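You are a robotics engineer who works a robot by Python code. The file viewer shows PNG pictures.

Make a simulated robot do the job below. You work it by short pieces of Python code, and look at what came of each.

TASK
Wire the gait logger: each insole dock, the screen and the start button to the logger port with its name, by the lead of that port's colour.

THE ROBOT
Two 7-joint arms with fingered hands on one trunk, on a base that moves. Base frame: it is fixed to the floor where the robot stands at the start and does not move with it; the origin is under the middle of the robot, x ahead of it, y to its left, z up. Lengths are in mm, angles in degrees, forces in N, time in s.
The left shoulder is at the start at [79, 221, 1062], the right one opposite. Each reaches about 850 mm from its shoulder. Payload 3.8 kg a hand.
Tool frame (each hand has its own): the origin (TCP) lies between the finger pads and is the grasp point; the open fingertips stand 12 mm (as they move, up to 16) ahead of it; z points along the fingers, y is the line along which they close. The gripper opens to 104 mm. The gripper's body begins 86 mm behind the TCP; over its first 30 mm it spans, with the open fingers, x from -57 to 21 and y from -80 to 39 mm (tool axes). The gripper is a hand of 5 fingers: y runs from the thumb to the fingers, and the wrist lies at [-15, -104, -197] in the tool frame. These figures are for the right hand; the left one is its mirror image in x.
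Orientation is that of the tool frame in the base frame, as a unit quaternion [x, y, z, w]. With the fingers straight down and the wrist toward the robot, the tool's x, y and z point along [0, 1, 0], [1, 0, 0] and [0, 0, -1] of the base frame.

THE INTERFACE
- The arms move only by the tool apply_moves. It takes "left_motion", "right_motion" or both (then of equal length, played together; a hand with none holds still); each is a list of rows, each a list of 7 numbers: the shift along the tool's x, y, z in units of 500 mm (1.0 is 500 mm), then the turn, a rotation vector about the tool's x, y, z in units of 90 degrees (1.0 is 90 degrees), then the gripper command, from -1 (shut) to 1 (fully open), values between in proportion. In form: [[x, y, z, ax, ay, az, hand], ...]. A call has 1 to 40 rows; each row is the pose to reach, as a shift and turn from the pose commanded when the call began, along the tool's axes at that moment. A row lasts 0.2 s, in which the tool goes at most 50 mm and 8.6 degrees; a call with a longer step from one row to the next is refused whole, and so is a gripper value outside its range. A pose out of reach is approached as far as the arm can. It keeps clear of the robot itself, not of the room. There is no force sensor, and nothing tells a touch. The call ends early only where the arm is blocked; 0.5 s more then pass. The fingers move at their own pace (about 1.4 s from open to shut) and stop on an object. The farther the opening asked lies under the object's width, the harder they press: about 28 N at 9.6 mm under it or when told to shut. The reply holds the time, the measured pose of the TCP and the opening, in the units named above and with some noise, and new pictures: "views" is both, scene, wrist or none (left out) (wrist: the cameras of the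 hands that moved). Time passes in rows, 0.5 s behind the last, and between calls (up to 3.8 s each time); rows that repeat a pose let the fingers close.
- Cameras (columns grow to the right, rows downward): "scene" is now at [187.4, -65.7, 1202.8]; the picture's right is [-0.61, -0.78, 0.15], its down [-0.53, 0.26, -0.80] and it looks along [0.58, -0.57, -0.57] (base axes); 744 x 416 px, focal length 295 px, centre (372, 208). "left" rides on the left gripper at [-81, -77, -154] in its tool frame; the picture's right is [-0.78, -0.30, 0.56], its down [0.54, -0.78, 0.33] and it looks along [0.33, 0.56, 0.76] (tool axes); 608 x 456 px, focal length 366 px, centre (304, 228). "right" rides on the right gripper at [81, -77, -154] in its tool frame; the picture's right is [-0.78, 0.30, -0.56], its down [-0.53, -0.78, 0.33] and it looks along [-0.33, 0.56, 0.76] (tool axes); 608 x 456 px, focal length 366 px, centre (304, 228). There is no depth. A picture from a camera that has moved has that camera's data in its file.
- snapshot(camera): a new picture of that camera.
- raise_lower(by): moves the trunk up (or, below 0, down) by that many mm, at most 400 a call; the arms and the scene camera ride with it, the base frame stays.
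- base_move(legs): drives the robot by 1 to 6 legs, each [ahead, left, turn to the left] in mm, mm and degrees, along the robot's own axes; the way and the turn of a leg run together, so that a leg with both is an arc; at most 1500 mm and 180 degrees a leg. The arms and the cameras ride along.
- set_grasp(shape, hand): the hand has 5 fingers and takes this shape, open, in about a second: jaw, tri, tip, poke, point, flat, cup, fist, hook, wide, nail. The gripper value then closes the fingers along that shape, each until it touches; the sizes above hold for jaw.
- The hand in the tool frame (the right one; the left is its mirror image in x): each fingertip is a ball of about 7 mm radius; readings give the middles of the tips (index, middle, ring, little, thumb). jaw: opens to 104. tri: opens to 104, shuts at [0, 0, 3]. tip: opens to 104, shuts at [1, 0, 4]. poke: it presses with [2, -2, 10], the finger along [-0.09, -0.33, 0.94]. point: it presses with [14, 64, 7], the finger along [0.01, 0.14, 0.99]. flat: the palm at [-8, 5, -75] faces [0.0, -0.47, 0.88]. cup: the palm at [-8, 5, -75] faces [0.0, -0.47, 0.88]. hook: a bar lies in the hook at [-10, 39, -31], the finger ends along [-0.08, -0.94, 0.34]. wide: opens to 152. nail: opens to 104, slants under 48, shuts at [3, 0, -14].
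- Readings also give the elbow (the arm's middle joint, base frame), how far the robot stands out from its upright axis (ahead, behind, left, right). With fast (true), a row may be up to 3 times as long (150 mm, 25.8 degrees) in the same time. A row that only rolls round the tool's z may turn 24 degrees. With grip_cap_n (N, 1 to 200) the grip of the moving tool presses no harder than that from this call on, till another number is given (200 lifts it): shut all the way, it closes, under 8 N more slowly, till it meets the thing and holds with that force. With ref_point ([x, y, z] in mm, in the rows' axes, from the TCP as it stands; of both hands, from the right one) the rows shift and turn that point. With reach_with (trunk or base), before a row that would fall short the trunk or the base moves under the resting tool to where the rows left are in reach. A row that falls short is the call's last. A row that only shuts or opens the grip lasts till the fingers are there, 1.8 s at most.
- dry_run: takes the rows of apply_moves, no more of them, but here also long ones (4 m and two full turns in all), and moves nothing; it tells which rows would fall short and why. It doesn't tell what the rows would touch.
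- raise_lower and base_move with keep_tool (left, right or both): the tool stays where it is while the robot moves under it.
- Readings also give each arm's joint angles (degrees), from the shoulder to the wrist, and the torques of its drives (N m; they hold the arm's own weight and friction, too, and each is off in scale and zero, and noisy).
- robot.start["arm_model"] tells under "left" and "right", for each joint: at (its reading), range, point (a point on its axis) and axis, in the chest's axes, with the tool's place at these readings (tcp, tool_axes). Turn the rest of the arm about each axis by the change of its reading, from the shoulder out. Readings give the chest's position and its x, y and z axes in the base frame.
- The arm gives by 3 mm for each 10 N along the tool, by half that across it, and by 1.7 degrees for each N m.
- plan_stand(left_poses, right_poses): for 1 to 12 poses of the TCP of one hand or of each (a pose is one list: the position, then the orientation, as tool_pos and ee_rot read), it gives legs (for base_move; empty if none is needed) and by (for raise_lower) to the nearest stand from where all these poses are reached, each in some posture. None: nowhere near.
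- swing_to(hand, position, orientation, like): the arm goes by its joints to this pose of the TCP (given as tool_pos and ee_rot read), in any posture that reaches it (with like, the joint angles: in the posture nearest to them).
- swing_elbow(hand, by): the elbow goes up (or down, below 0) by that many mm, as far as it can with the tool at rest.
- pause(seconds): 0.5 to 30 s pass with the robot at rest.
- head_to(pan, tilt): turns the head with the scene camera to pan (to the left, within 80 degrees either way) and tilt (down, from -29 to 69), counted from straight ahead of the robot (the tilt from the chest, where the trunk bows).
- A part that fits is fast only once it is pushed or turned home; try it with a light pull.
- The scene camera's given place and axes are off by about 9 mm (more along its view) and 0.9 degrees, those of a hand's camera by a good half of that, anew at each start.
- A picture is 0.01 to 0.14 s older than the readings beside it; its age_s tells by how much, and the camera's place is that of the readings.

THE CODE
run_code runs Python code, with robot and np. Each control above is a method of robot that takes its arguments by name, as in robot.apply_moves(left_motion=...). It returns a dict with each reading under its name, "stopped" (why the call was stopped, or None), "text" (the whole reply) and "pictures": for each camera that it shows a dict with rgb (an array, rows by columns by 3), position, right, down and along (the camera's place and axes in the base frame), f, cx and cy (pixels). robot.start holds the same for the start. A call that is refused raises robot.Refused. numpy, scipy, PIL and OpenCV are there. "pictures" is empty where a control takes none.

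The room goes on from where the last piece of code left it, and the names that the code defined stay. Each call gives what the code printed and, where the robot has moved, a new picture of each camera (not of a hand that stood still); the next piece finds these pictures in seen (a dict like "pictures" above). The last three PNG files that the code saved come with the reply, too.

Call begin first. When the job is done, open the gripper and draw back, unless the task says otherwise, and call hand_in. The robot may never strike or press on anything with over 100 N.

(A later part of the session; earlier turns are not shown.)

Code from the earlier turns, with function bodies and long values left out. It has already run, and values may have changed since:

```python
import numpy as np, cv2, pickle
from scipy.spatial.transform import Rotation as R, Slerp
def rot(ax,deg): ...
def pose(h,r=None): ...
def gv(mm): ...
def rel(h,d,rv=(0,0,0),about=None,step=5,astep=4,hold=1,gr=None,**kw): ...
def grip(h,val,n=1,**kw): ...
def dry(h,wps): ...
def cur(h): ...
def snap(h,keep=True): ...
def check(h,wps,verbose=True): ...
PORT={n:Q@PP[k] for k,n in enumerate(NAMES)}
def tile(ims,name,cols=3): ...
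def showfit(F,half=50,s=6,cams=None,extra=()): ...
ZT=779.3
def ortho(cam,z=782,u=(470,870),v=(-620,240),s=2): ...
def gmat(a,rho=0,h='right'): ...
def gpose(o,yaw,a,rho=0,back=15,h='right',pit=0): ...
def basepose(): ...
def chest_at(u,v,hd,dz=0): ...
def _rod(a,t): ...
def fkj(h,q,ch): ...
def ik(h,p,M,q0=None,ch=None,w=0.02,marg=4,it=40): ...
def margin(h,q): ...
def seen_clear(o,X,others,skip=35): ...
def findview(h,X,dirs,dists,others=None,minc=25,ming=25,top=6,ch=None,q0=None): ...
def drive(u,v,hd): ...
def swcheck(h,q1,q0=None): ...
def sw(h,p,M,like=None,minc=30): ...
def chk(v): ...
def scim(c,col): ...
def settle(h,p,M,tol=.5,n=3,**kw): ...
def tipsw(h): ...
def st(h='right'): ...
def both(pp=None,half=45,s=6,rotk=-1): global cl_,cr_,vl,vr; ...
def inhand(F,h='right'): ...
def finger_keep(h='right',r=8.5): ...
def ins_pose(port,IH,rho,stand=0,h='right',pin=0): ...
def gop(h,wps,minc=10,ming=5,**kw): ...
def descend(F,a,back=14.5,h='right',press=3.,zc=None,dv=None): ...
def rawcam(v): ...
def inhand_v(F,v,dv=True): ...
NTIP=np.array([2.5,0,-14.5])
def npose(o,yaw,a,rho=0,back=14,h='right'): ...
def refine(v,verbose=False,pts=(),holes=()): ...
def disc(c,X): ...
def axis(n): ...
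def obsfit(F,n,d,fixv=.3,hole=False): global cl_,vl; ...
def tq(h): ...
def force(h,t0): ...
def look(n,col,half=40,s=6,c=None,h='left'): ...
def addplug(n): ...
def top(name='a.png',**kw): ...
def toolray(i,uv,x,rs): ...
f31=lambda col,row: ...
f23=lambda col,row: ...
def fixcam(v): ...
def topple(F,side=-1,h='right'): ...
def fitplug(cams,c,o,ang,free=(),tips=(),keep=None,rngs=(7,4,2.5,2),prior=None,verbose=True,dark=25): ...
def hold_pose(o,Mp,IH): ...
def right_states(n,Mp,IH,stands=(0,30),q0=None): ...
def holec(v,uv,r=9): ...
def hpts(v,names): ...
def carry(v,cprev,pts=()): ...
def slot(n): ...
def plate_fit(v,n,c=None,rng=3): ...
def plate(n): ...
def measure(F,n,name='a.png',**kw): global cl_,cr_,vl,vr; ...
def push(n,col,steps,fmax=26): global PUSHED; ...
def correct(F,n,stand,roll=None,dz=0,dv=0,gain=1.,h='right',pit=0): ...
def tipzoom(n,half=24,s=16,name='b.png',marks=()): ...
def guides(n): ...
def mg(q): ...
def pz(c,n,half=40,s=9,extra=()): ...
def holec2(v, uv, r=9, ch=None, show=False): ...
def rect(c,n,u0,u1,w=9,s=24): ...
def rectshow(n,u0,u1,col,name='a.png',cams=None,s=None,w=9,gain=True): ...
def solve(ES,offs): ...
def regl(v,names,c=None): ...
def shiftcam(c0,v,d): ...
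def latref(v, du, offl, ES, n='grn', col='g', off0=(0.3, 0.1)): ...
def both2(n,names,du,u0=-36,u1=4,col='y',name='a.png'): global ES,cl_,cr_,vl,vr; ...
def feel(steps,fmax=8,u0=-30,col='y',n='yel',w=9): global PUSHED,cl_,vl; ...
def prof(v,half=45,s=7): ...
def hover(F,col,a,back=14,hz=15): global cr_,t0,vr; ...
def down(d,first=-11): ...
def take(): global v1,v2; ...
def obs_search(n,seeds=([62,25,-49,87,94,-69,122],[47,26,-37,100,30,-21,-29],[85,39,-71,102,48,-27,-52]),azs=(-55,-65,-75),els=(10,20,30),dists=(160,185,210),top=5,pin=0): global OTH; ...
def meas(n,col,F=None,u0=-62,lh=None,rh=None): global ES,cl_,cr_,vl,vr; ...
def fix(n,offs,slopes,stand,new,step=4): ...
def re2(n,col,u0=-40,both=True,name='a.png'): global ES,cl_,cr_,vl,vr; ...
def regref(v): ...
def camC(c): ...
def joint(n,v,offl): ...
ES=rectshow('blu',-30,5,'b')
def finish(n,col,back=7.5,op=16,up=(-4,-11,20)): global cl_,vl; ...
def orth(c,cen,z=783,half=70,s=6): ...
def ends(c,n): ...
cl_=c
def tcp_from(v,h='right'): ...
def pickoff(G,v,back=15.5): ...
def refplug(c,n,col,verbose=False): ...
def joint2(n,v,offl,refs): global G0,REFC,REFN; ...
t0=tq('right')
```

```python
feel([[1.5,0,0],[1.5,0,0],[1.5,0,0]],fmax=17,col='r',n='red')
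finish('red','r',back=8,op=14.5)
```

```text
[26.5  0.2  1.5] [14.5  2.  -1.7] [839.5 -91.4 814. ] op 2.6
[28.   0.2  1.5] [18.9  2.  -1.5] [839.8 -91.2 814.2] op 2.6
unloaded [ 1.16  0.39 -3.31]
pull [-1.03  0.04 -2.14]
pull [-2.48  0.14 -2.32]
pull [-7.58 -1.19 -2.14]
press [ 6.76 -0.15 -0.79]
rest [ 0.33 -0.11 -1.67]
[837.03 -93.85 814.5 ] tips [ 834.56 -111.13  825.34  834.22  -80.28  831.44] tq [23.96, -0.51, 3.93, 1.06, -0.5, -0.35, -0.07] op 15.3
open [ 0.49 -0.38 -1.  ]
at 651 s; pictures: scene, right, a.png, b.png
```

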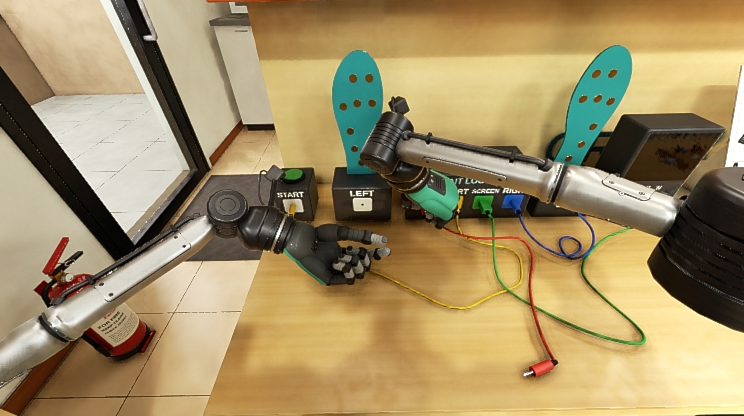

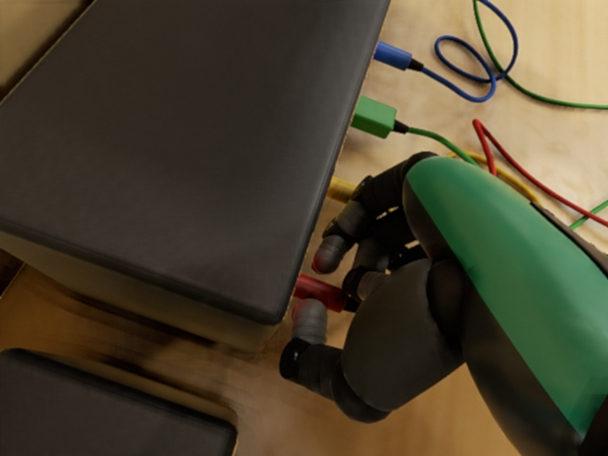

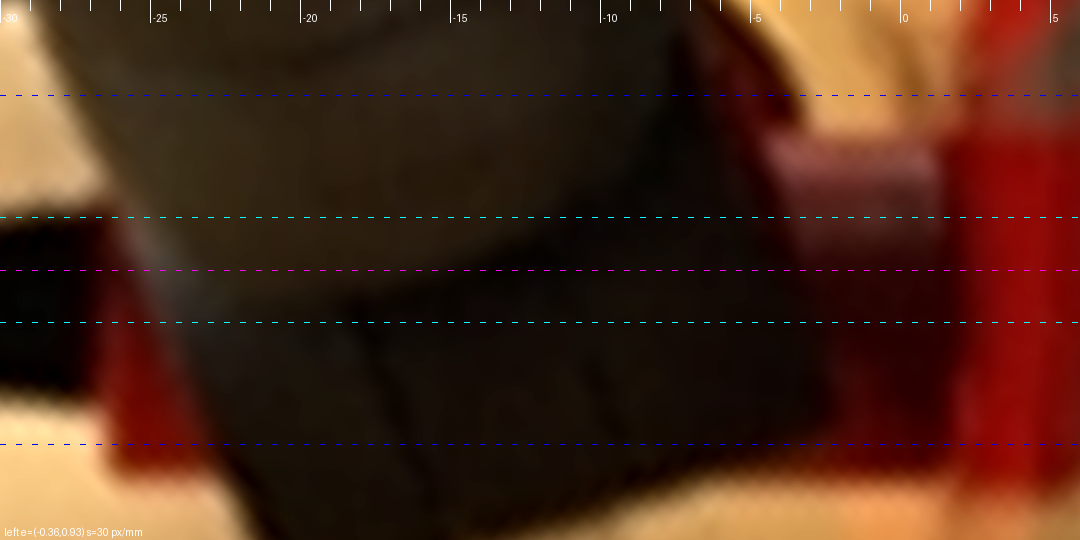

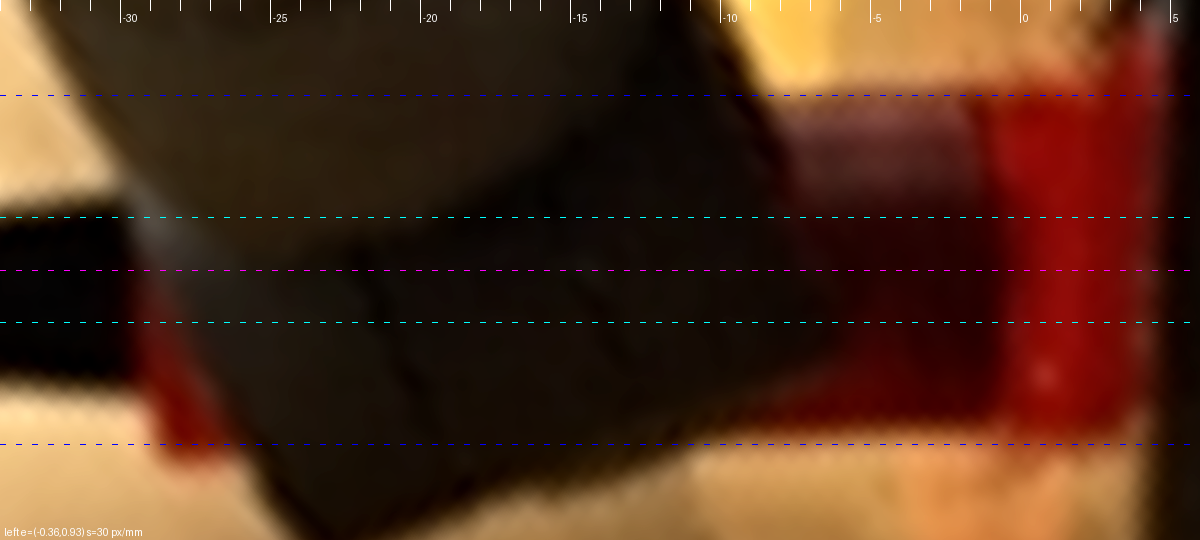

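```python
rel('right',[-1.5,-2.5,18],step=5); print(force('right',t0))
rel('right',[-20,-10,40],step=12)
addplug('red')
vl=snap('left'); c=dict(cl_); c['rgb']=vl['rgb']; cl_=c; rectshow('red',-42,6,'r',cams=[cl_],name='b.png')
_,pl,Ml,ql=cur('left')
gop('left',[(pl+[-25,50,50],Ml),(np.array([670,230,980.]),Ml)],minc=15)
_,p,M,q=cur('right')
gop('right',[(p+[-40,-10,20],M),(np.array([690,-280,960.]),rot([0,0,1],70)@M)],minc=4)
top()
```

```text
[ 0.76 -0.09 -1.15]
check left clear (44.4, 9) gap 106.6 ikerr 0.0 [55, 69, -33, 93, 136, -85, 94]
OFF left [665.15 230.94 979.4 ] err [-4.85  0.94 -0.6 ] 0.1

check right clear (45.2, 15) gap 235.8 ikerr 0.1 [105, 84, -76, 119, 83, -71, 67]
at 659 s; pictures: scene, right, left, b.png, a.png
```

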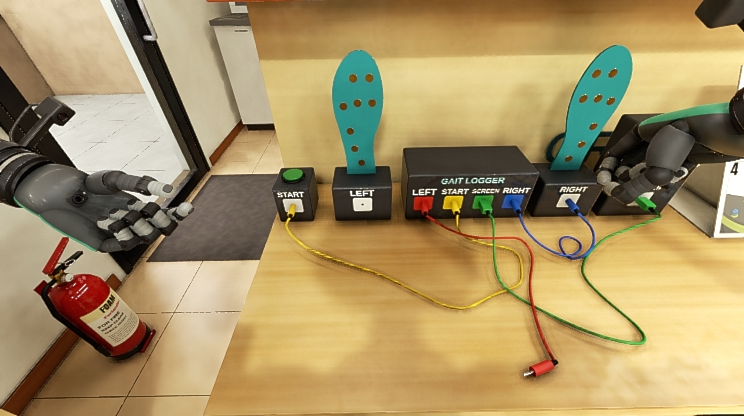

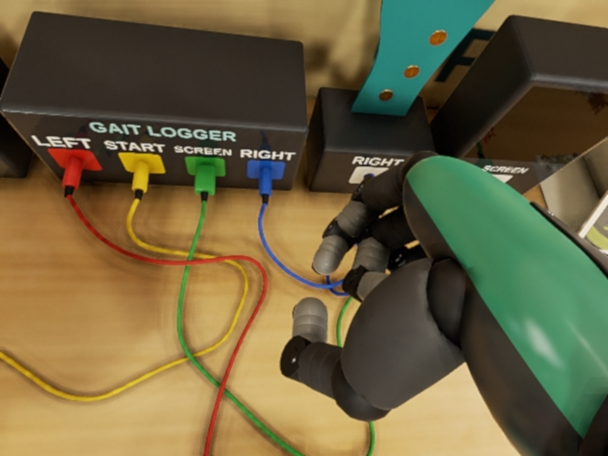

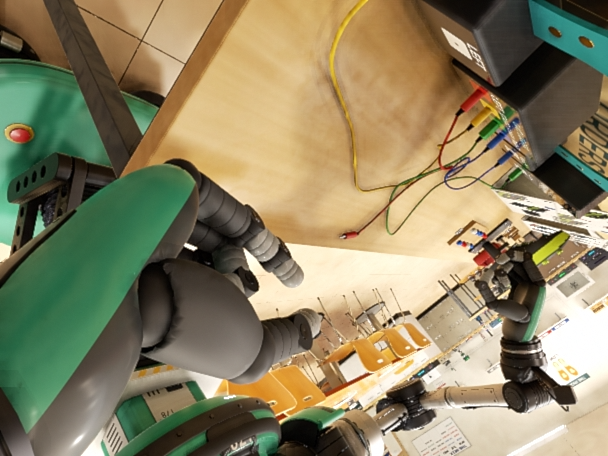

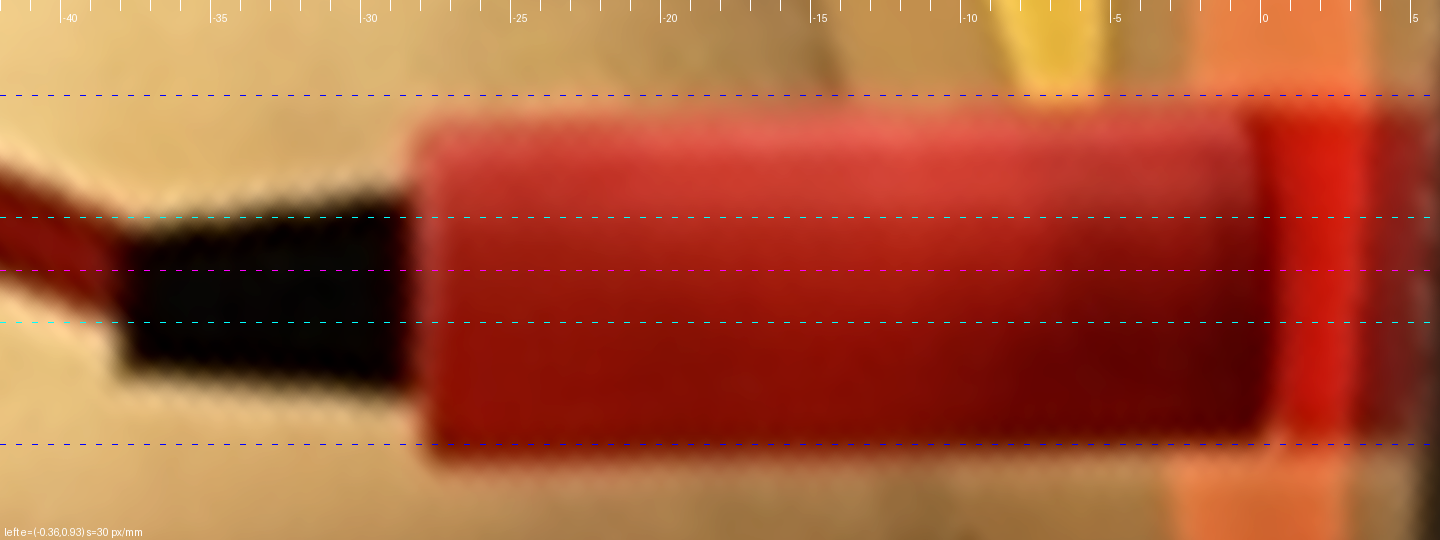

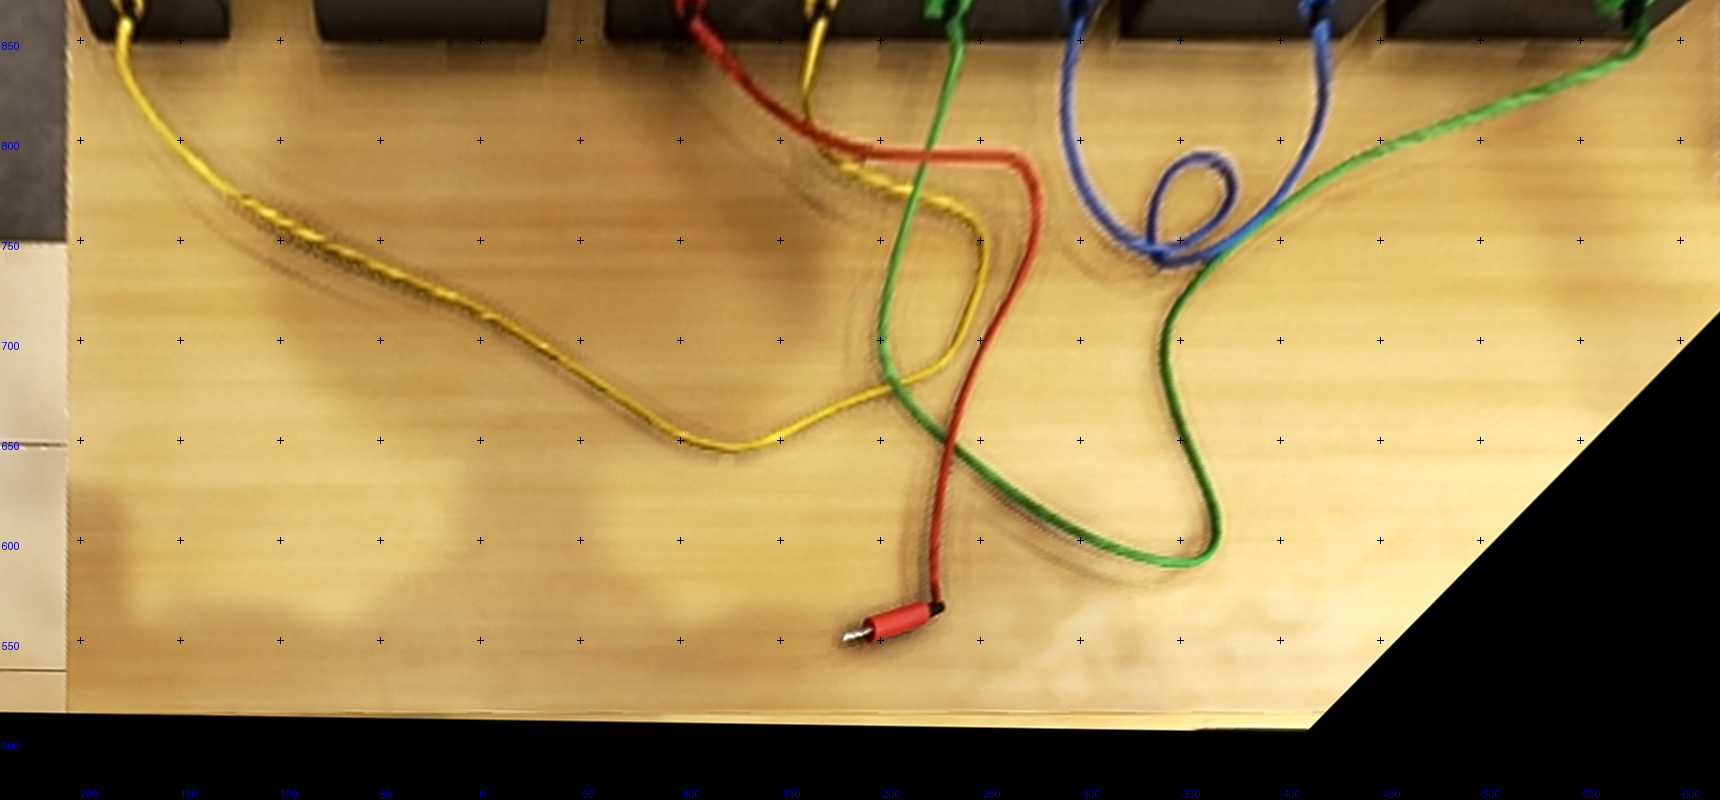

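```python
drive(105,-10,0)
grip('right',gv(21),n=1)
oR1=np.array([554,-196,785.1])
pp_,Mp_=npose(np.r_[oR1[:2],ZT+8],111,23,back=14)
gop('right',[(pp_+[25,-25,60],Mp_)])
vr=snap('right'); cr_=refine(vr,True); vl=snap('left'); cl_=refine(vl,True)
FR1=fitplug([cr_],'r',oR1,[111,0,0],prior=[20,20,.05,30,.1,1],keep=finger_keep(),rngs=(12,7,4,2.5,2))
tile(showfit(FR1,half=60,s=6)+showfit(FR1,half=30,s=12,cams=[cl_]),'a.png',cols=2); st()
```

```text
base [105.13 -10.23  -0.44]
check right clear (58.2, 0) gap 440.7 ikerr 0.0 [88, 85, -84, 121, 97, -42, 16]
view 291 right [] 0 [0. 0. 0. 0. 0. 0.]
view 292 left [] 0 [0. 0. 0. 0. 0. 0.]
fit r o [ 553.14 -192.08  785.1 ] ang [107.48  -0.01  -0.  ] n [88] med 0.09 sd [0.13 0.12 0.05 0.47 0.1  0.  ]
[ 582.9 -230.3  832.2] tips [ 600.48 -225.6   845.56  565.89 -239.89  847.13] tq [11.73, 3.5, 4.85, 0.92, 0.11, 0.94, -0.02] op 20.9
at 663 s; pictures: scene, right, left, a.png
```

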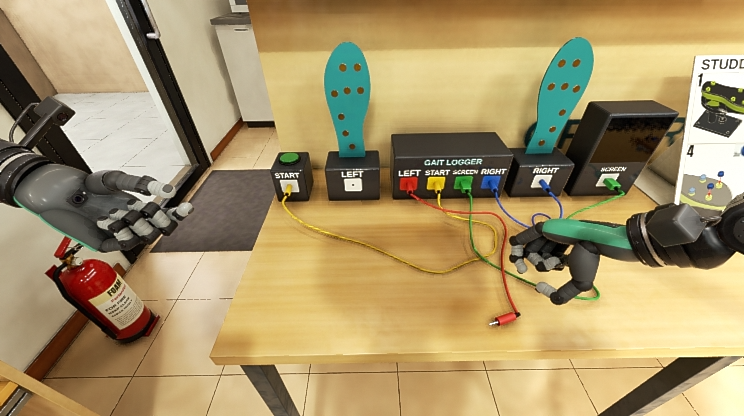

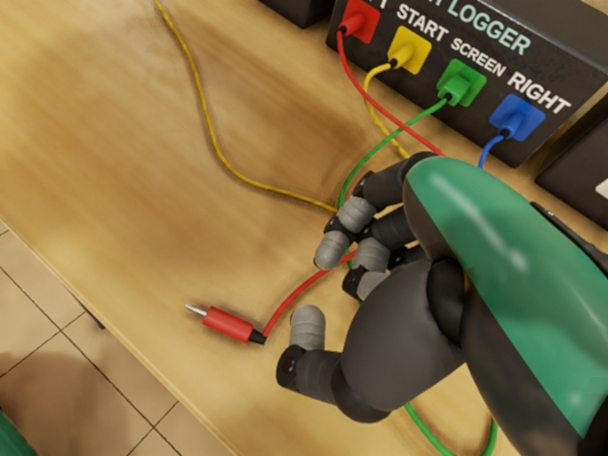

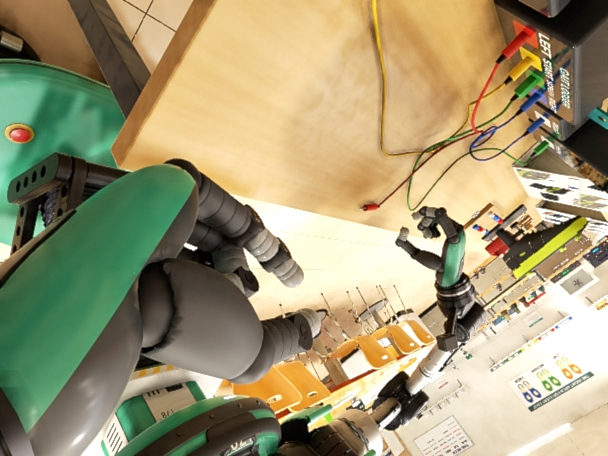

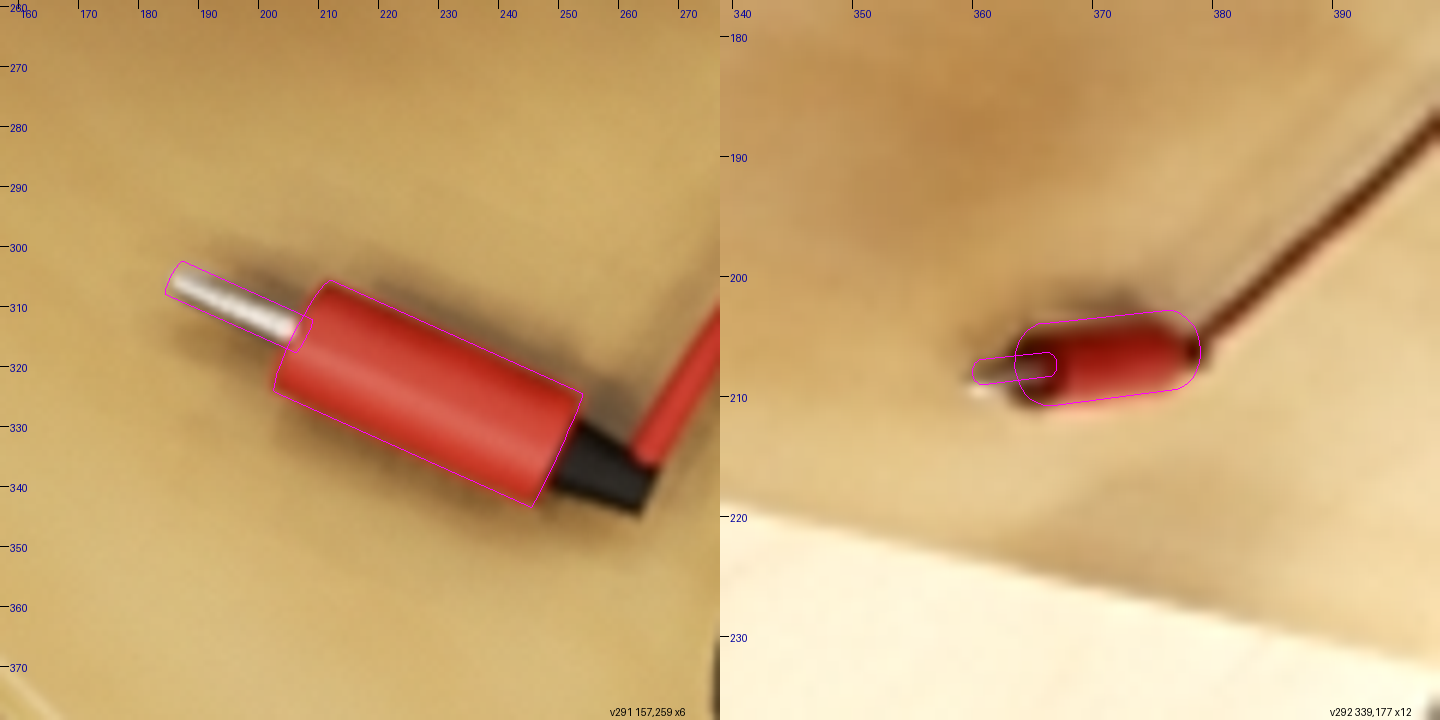

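```python
G,d=hover(FR1,'r',25,back=15)
d=pickoff(G,vr,back=16)
```

```text
check right clear (13.1, 0) gap 418.2 ikerr 0.1 [81, 85, -86, 126, 82, -33, 31]
fit r o [ 551.03 -193.16  785.1 ] ang [108.73  -0.01   0.  ] n [74] med 0.23 sd [0.13 0.13 0.05 0.53 0.1  0.  ]
offset [ -0.3   0.2 -17.9] tips z 802.0902056379902 803.8514235014276 dyaw 1.2 [0. 0. 0. 0. 0. 0.]
d [  0.6   1.4 -17.2] p [ 554.4 -206.1  788.1] [ 555.8 -204.7  788.9]
at 664 s; pictures: scene, right, a.png
```

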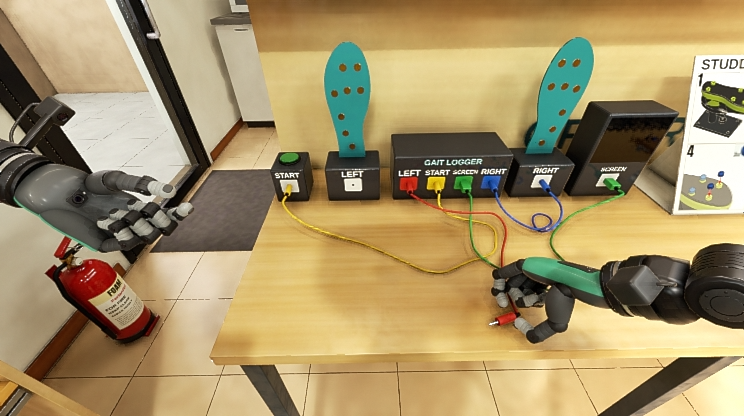

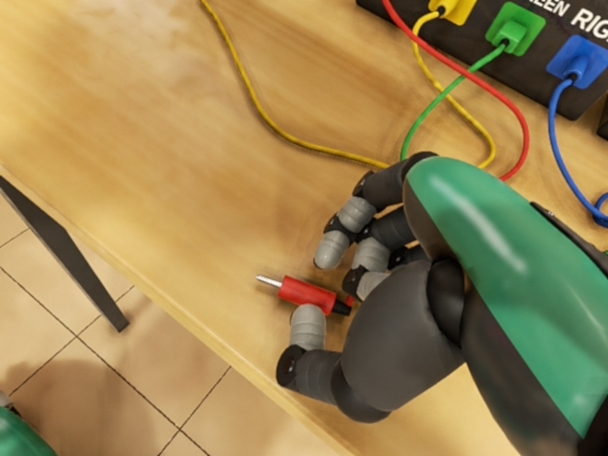

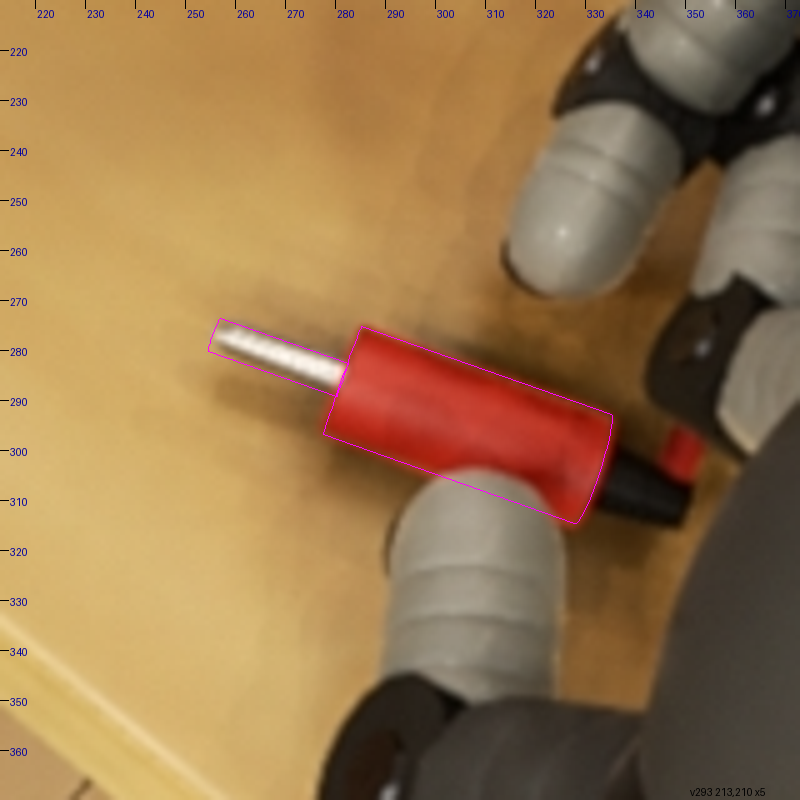

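```python
down(np.array([0.9,-0.7,0]),first=-10)
```

```text
[ 557.85 -204.87  778.7 ] tips [ 575.86 -201.48  791.89  540.56 -213.9   793.65] tq [10.45, 3.39, 4.5, 1.81, -0.05, 0.98, 0.0] op 20.9
[-1.5  -0.93  1.5 ]
[ 556.27 -204.89  777.  ] tips [ 574.28 -201.51  790.19  538.98 -213.92  791.95] tq [11.51, 3.42, 4.49, 1.75, -0.05, 0.94, -0.01] op 20.9
[-1.79 -1.48  2.41]
[ 556.3  -204.99  776.8 ] tips [ 574.31 -201.6   789.99  539.01 -214.02  791.75] tq [10.3, 3.35, 4.33, 1.91, -0.06, 1.18, -0.08] op 20.9
[-0.78 -0.12  0.78]
[ 556.87 -205.11  774.2 ] tips [ 574.88 -201.72  787.39  539.58 -214.13  789.15] tq [10.93, 3.91, 4.43, 2.11, -0.03, 1.07, -0.04] op 20.9
[-2.37 -1.47  2.75]
[ 556.3  -204.67  773.  ] tips [ 574.93 -204.23  786.46  539.01 -213.7   787.95] tq [9.75, 4.15, 3.69, 1.67, -0.16, 0.64, -0.09] op 21.4
[-2.68 -2.11  0.58]
at 668 s; pictures: scene, right
```

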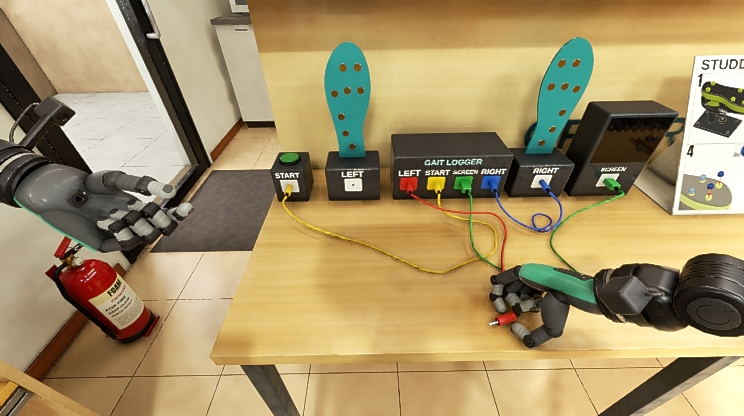

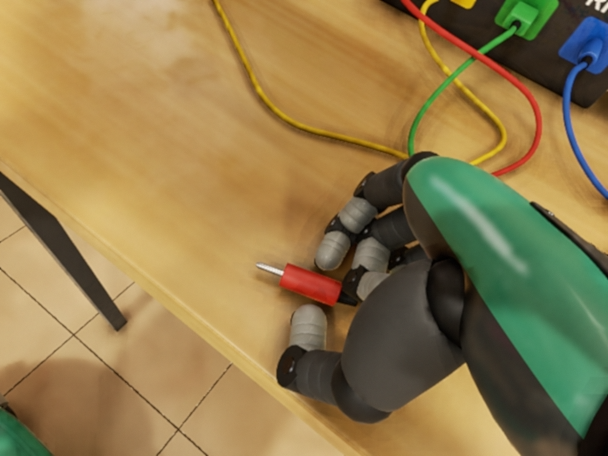

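```python
take()
```

```text
[ 556.55 -204.79  773.1 ] tips [ 567.67 -204.49  786.22  545.3  -212.02  787.57] tq [9.47, 4.82, 3.75, 2.05, -0.11, 0.81, -0.12] op 8.9
[ 556.54 -204.16  786.3 ] tips [ 566.56 -204.7   798.99  545.28 -211.36  800.77] tq [11.19, 3.26, 4.56, 2.04, 0.06, 0.98, -0.01] op 6.7
[ 556.76 -203.87  786.2 ] tips [ 566.08 -202.57  799.15  545.32 -211.58  801.01] tq [10.93, 3.46, 4.48, 2.13, -0.03, 1.07, -0.03] op 6.5
[ 556.76 -203.87  786.2 ] tips [ 566.08 -202.57  799.15  545.47 -211.37  800.43] tq [11.01, 3.85, 4.51, 1.94, 0.0, 1.06, -0.04] op 5.5
[ 556.76 -203.87  786.2 ] tips [ 565.19 -203.44  799.88  545.47 -211.37  800.43] tq [10.83, 3.88, 4.41, 2.04, 0.0, 1.04, -0.02] op 4.8
at 672 s; pictures: scene, right, a.png
```

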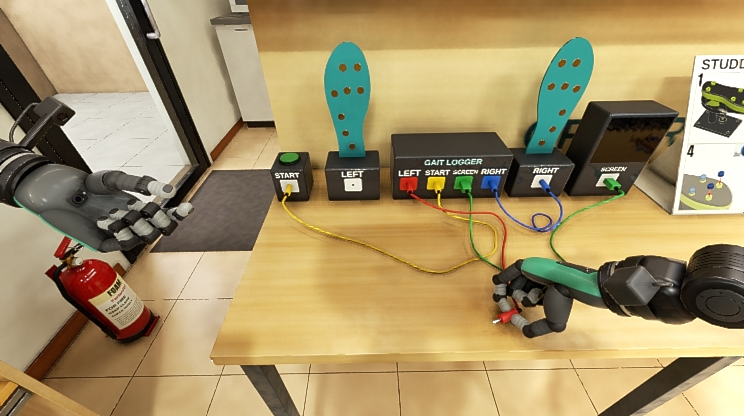

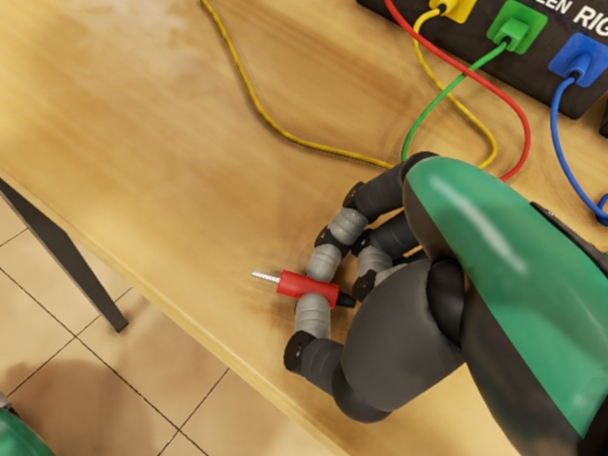

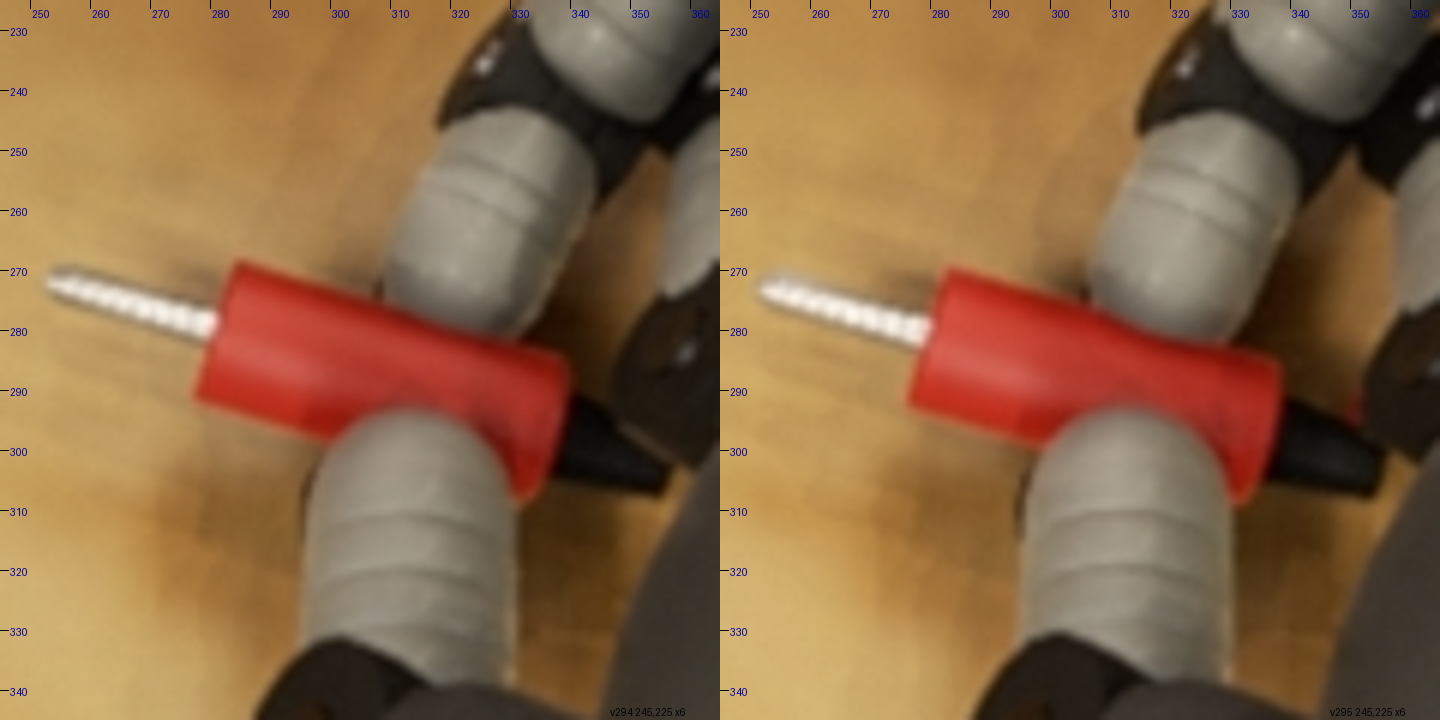

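```python
a=25; rho=30
IH=(NTIP+gmat(a).T@np.array([16.5,0,-2.5]),gmat(a).T)
p,M=pose('right')
_,M70=npose(np.zeros(3),80,a)
gop('right',[(p+[5,5,45],M),(np.array([600,-140,860.]),M70)],step=20,astep=5)
drive(176,115,0)
p,M=pose('right'); print(p)
pi_,Mi=ins_pose(PORT['dLEFT'],IH,rho,30,pin=14)
sl=Slerp([0,1],R.from_matrix([M,Mi]))
wps=[(np.array([725,25,850.]),sl(.55).as_matrix()),(pi_+[-20,0,12],sl(.95).as_matrix()),(pi_,Mi)]
print(pi_); print(check('right',wps)); print(dry('right',wps)[:100])
```

```text
check right clear (33.7, 1) gap 317.3 ikerr 0.1 [87, 70, -79, 134, 49, -61, 90]
base [177.94 115.3   -0.44]
[670.94 -16.   857.8 ]
[791.06  29.92 813.93]
check right clear (30.8, 0) gap 256.3 ikerr 0.0 [82, 30, -72, 94, 50, -95, 161]
(30.8, 256.3, np.float64(0.028325854952219887))
every row is in reach
right fingertips at the last pose, as now bent (base frame): [[752.0, -247.0,
at 677 s; pictures: scene, right, left
```

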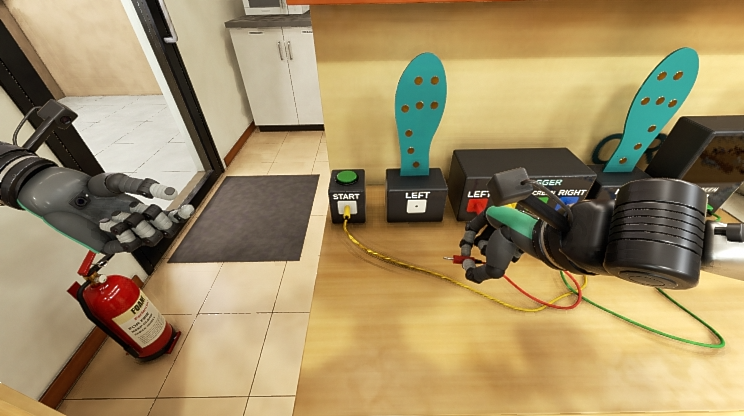

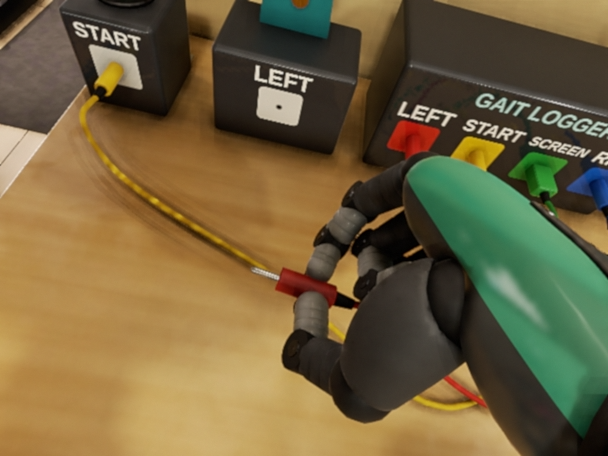

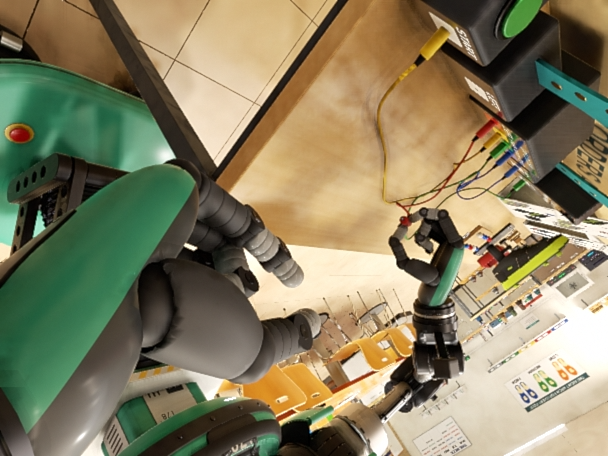

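```python
gop('right',wps,minc=5,step=20,astep=5)
st(); print(cur('right'))
allr=obs_search('dLEFT',seeds=([62,25,-49,87,94,-69,122],),azs=(-65,-75),els=(15,22,30),dists=(210,230),top=8)
```

```text
check right clear (30.8, 0) gap 256.3 ikerr 0.0 [82, 30, -72, 94, 50, -95, 161]
[791.92  30.32 814.1 ] tips [790.8   16.39 822.41 788.66  33.42 833.29] tq [21.27, 0.31, 4.84, 3.24, -0.36, 0.12, -0.09] op 4.6
('right', array([791.92,  30.32, 814.1 ]), array([[ 0.9 ,  0.  ,  0.43],
       [-0.21, -0.87,  0.45],
       [ 0.37, -0.5 , -0.78]]), [82.5, 30.4, -72.2, 94.2, 50.2, -95.1, 161.0])
home q [ 84.  25. -72.  82.  50. -91. 155.] 0.03911664857838586 (8.5, 0)
seed [62, 25, -49, 87, 94, -69, 122]
16.1 [708.09  61.88 865.51] [58, 33, -48, 96, 93, -66, 129] (-75, 30, 230, (510, 110), 43.4, 28.9)
14.9 [707.97  77.96 838.55] [57, 34, -48, 94, 91, -66, 112] (-75, 30, 230, (510, 110), 16.3, 52.8)
13.8 [719.03  60.47 892.24] [48, 30, -39, 95, 107, -59, 134] (-75, 15, 230, (510, 110), 48.2, 21.3)
13.6 [708.48  62.71 866.  ] [51, 32, -43, 96, 99, -61, 125] (-75, 22, 230, (510, 110), 33.5, 32.1)
11.2 [708.52  65.72 863.14] [46, 30, -39, 94, 104, -60, 118] (-75, 15, 230, (510, 110), 21.8, 37.8)
10.5 [713.28  44.8  858.51] [52, 29, -45, 93, 97, -61, 124] (-75, 22, 210, (510, 110), 26.0, 18.2)
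8.9 [700.74  48.51 846.83] [54, 34, -50, 104, 79, -58, 135] (-65, 30, 230, (510, 110), 24.8, 28.9)
8.4 [713.52  47.06 857.97] [47, 27, -41, 91, 102, -59, 118] (-75, 15, 210, (510, 110), 16.6, 22.6)
at 681 s; pictures: scene, right
```

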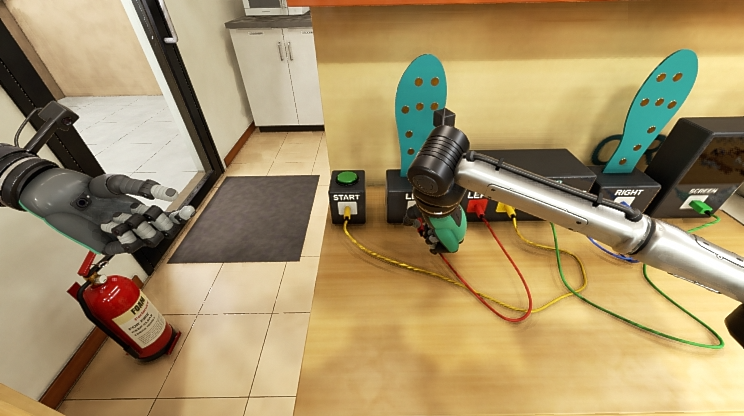

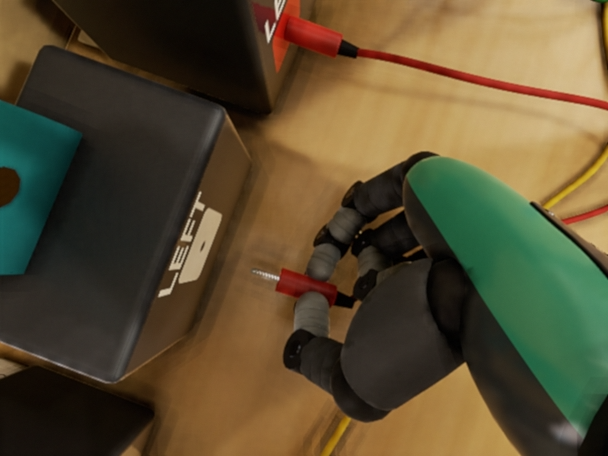

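```python
_,plo,Mlo,qlo,info=allr[0][3]; print(info)
gop('left',[(plo+[-40,120,70],Mlo),(plo,Mlo)],minc=20,ming=15,step=30)
print(cur('left'))
F=meas('dLEFT','r')
```

```text
(-75, 22, 230, (510, 110), 33.5, 32.1)
check left clear (33.5, 8) gap 32.1 ikerr 0.0 [60, 38, -55, 96, 108, -54, 122]
OFF left [706.26  60.85 868.3 ] err [-2.22 -1.86  2.3 ] 0.3

('left', array([706.26,  60.85, 868.3 ]), array([[-1.  , -0.01,  0.02],
       [-0.02, -0.19, -0.98],
       [ 0.02, -0.98,  0.19]]), [59.9, 38.2, -55.7, 96.8, 107.8, -53.0, 123.0])
plate dLEFT 64 shift [-0.55  0.12  0.71]
plate dLEFT 64 shift [-0.22  0.    0.69]
fit r o [807.04  26.47 826.54] ang [ 1.    4.08 -0.  ] n [48, 54] med 0.24 sd [0.1  0.13 0.18 0.55 0.69 0.  ]
tip rel [-26.69   2.64   3.47]
at 684 s; pictures: scene, left, a.png, b.png
```

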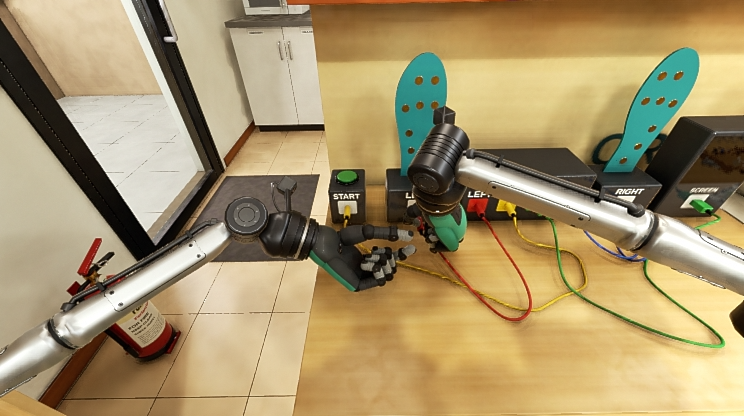

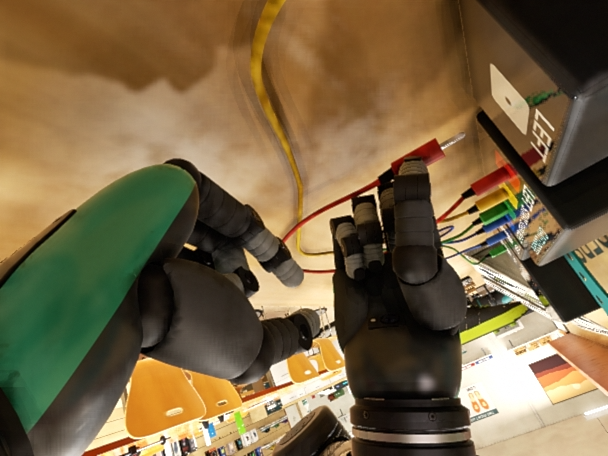

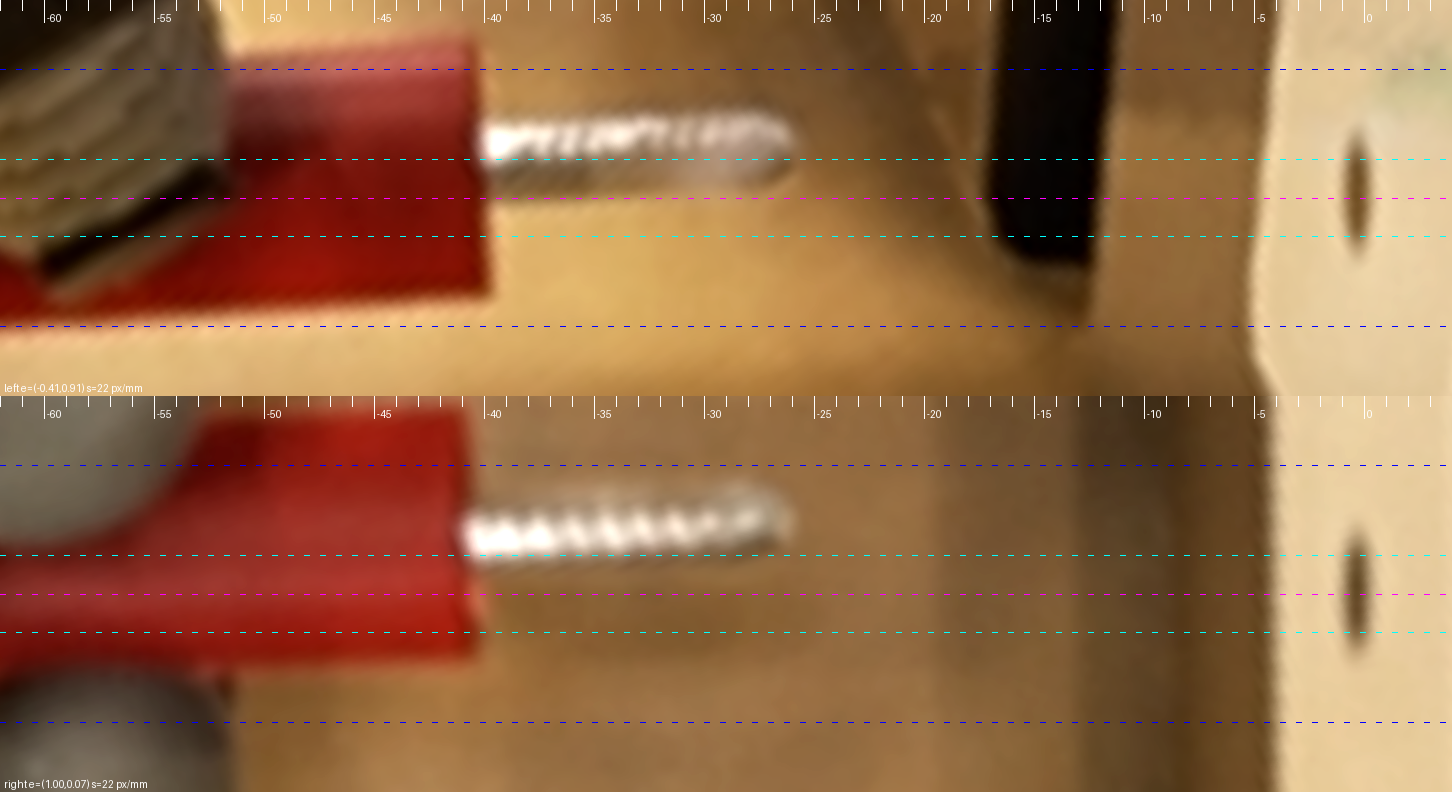

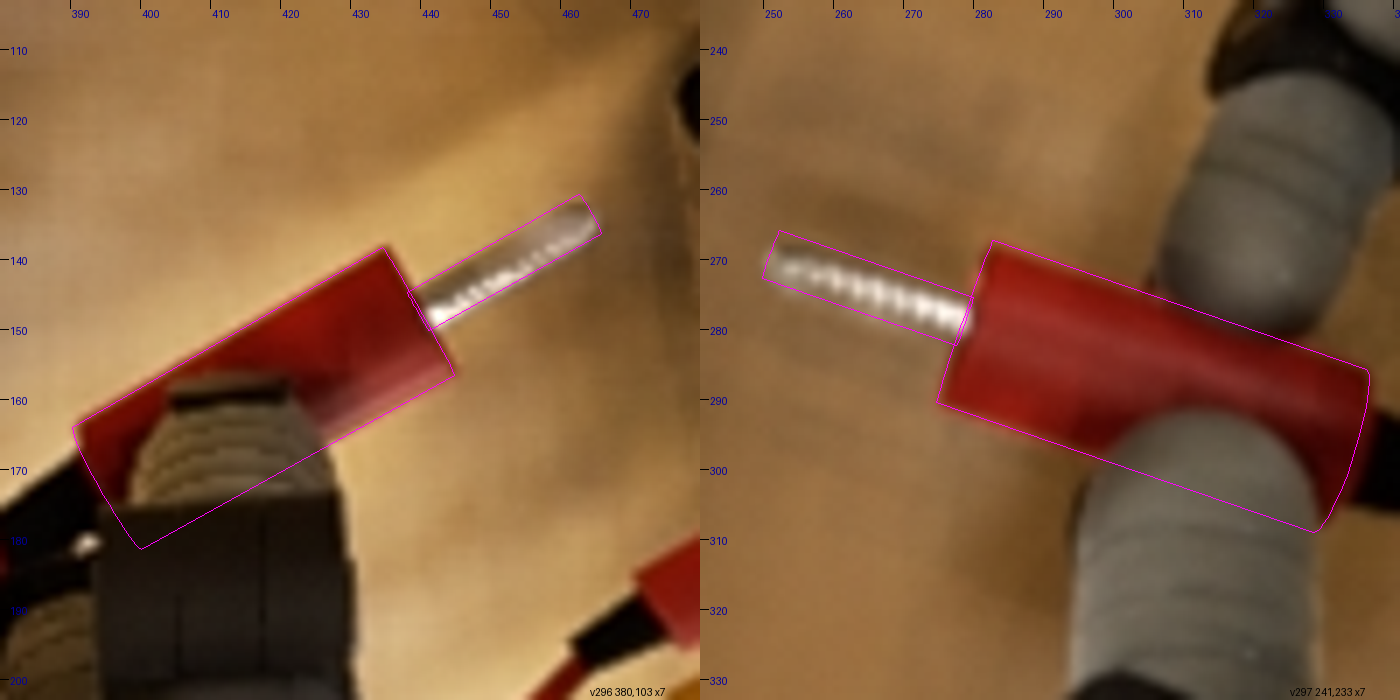

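```python
CR0=dict(cr_); o_=solve(ES,[2.15,3.3]); XC=camC(CR0).T@(PORT['dLEFT']+[-26,o_[0],o_[1]]-CR0['position'])
fix('dLEFT',[2.15,3.3],[2.4,2.3],26,8)
re2('dLEFT','r'); st()
tile([pz(cr_,'dLEFT',half=60,s=6)],'b.png',cols=1)
print(ends(CR0,'dLEFT'),ends(cr_,'dLEFT'))
```

```text
offset v,z [3.06 3.71] yaw,pit [2.1 3.5]
plate dLEFT 33 shift [-1.57  1.26  0.07]
[808.27  28.43 814.9 ] tips [807.17  14.57 823.32 806.44  31.69 834.25] tq [22.67, -0.1, 4.17, 3.01, -0.39, 0.04, 0.0] op 4.6
[[-18.26, 18.22, -0.02], [-18.26, 18.28, 0.01], [-18.25, 18.32, 0.04]] [[-17.77, 18.08, 0.16], [-17.75, 18.04, 0.15], [-17.73, 18.06, 0.17]]
at 686 s; pictures: scene, right, a.png, b.png
```

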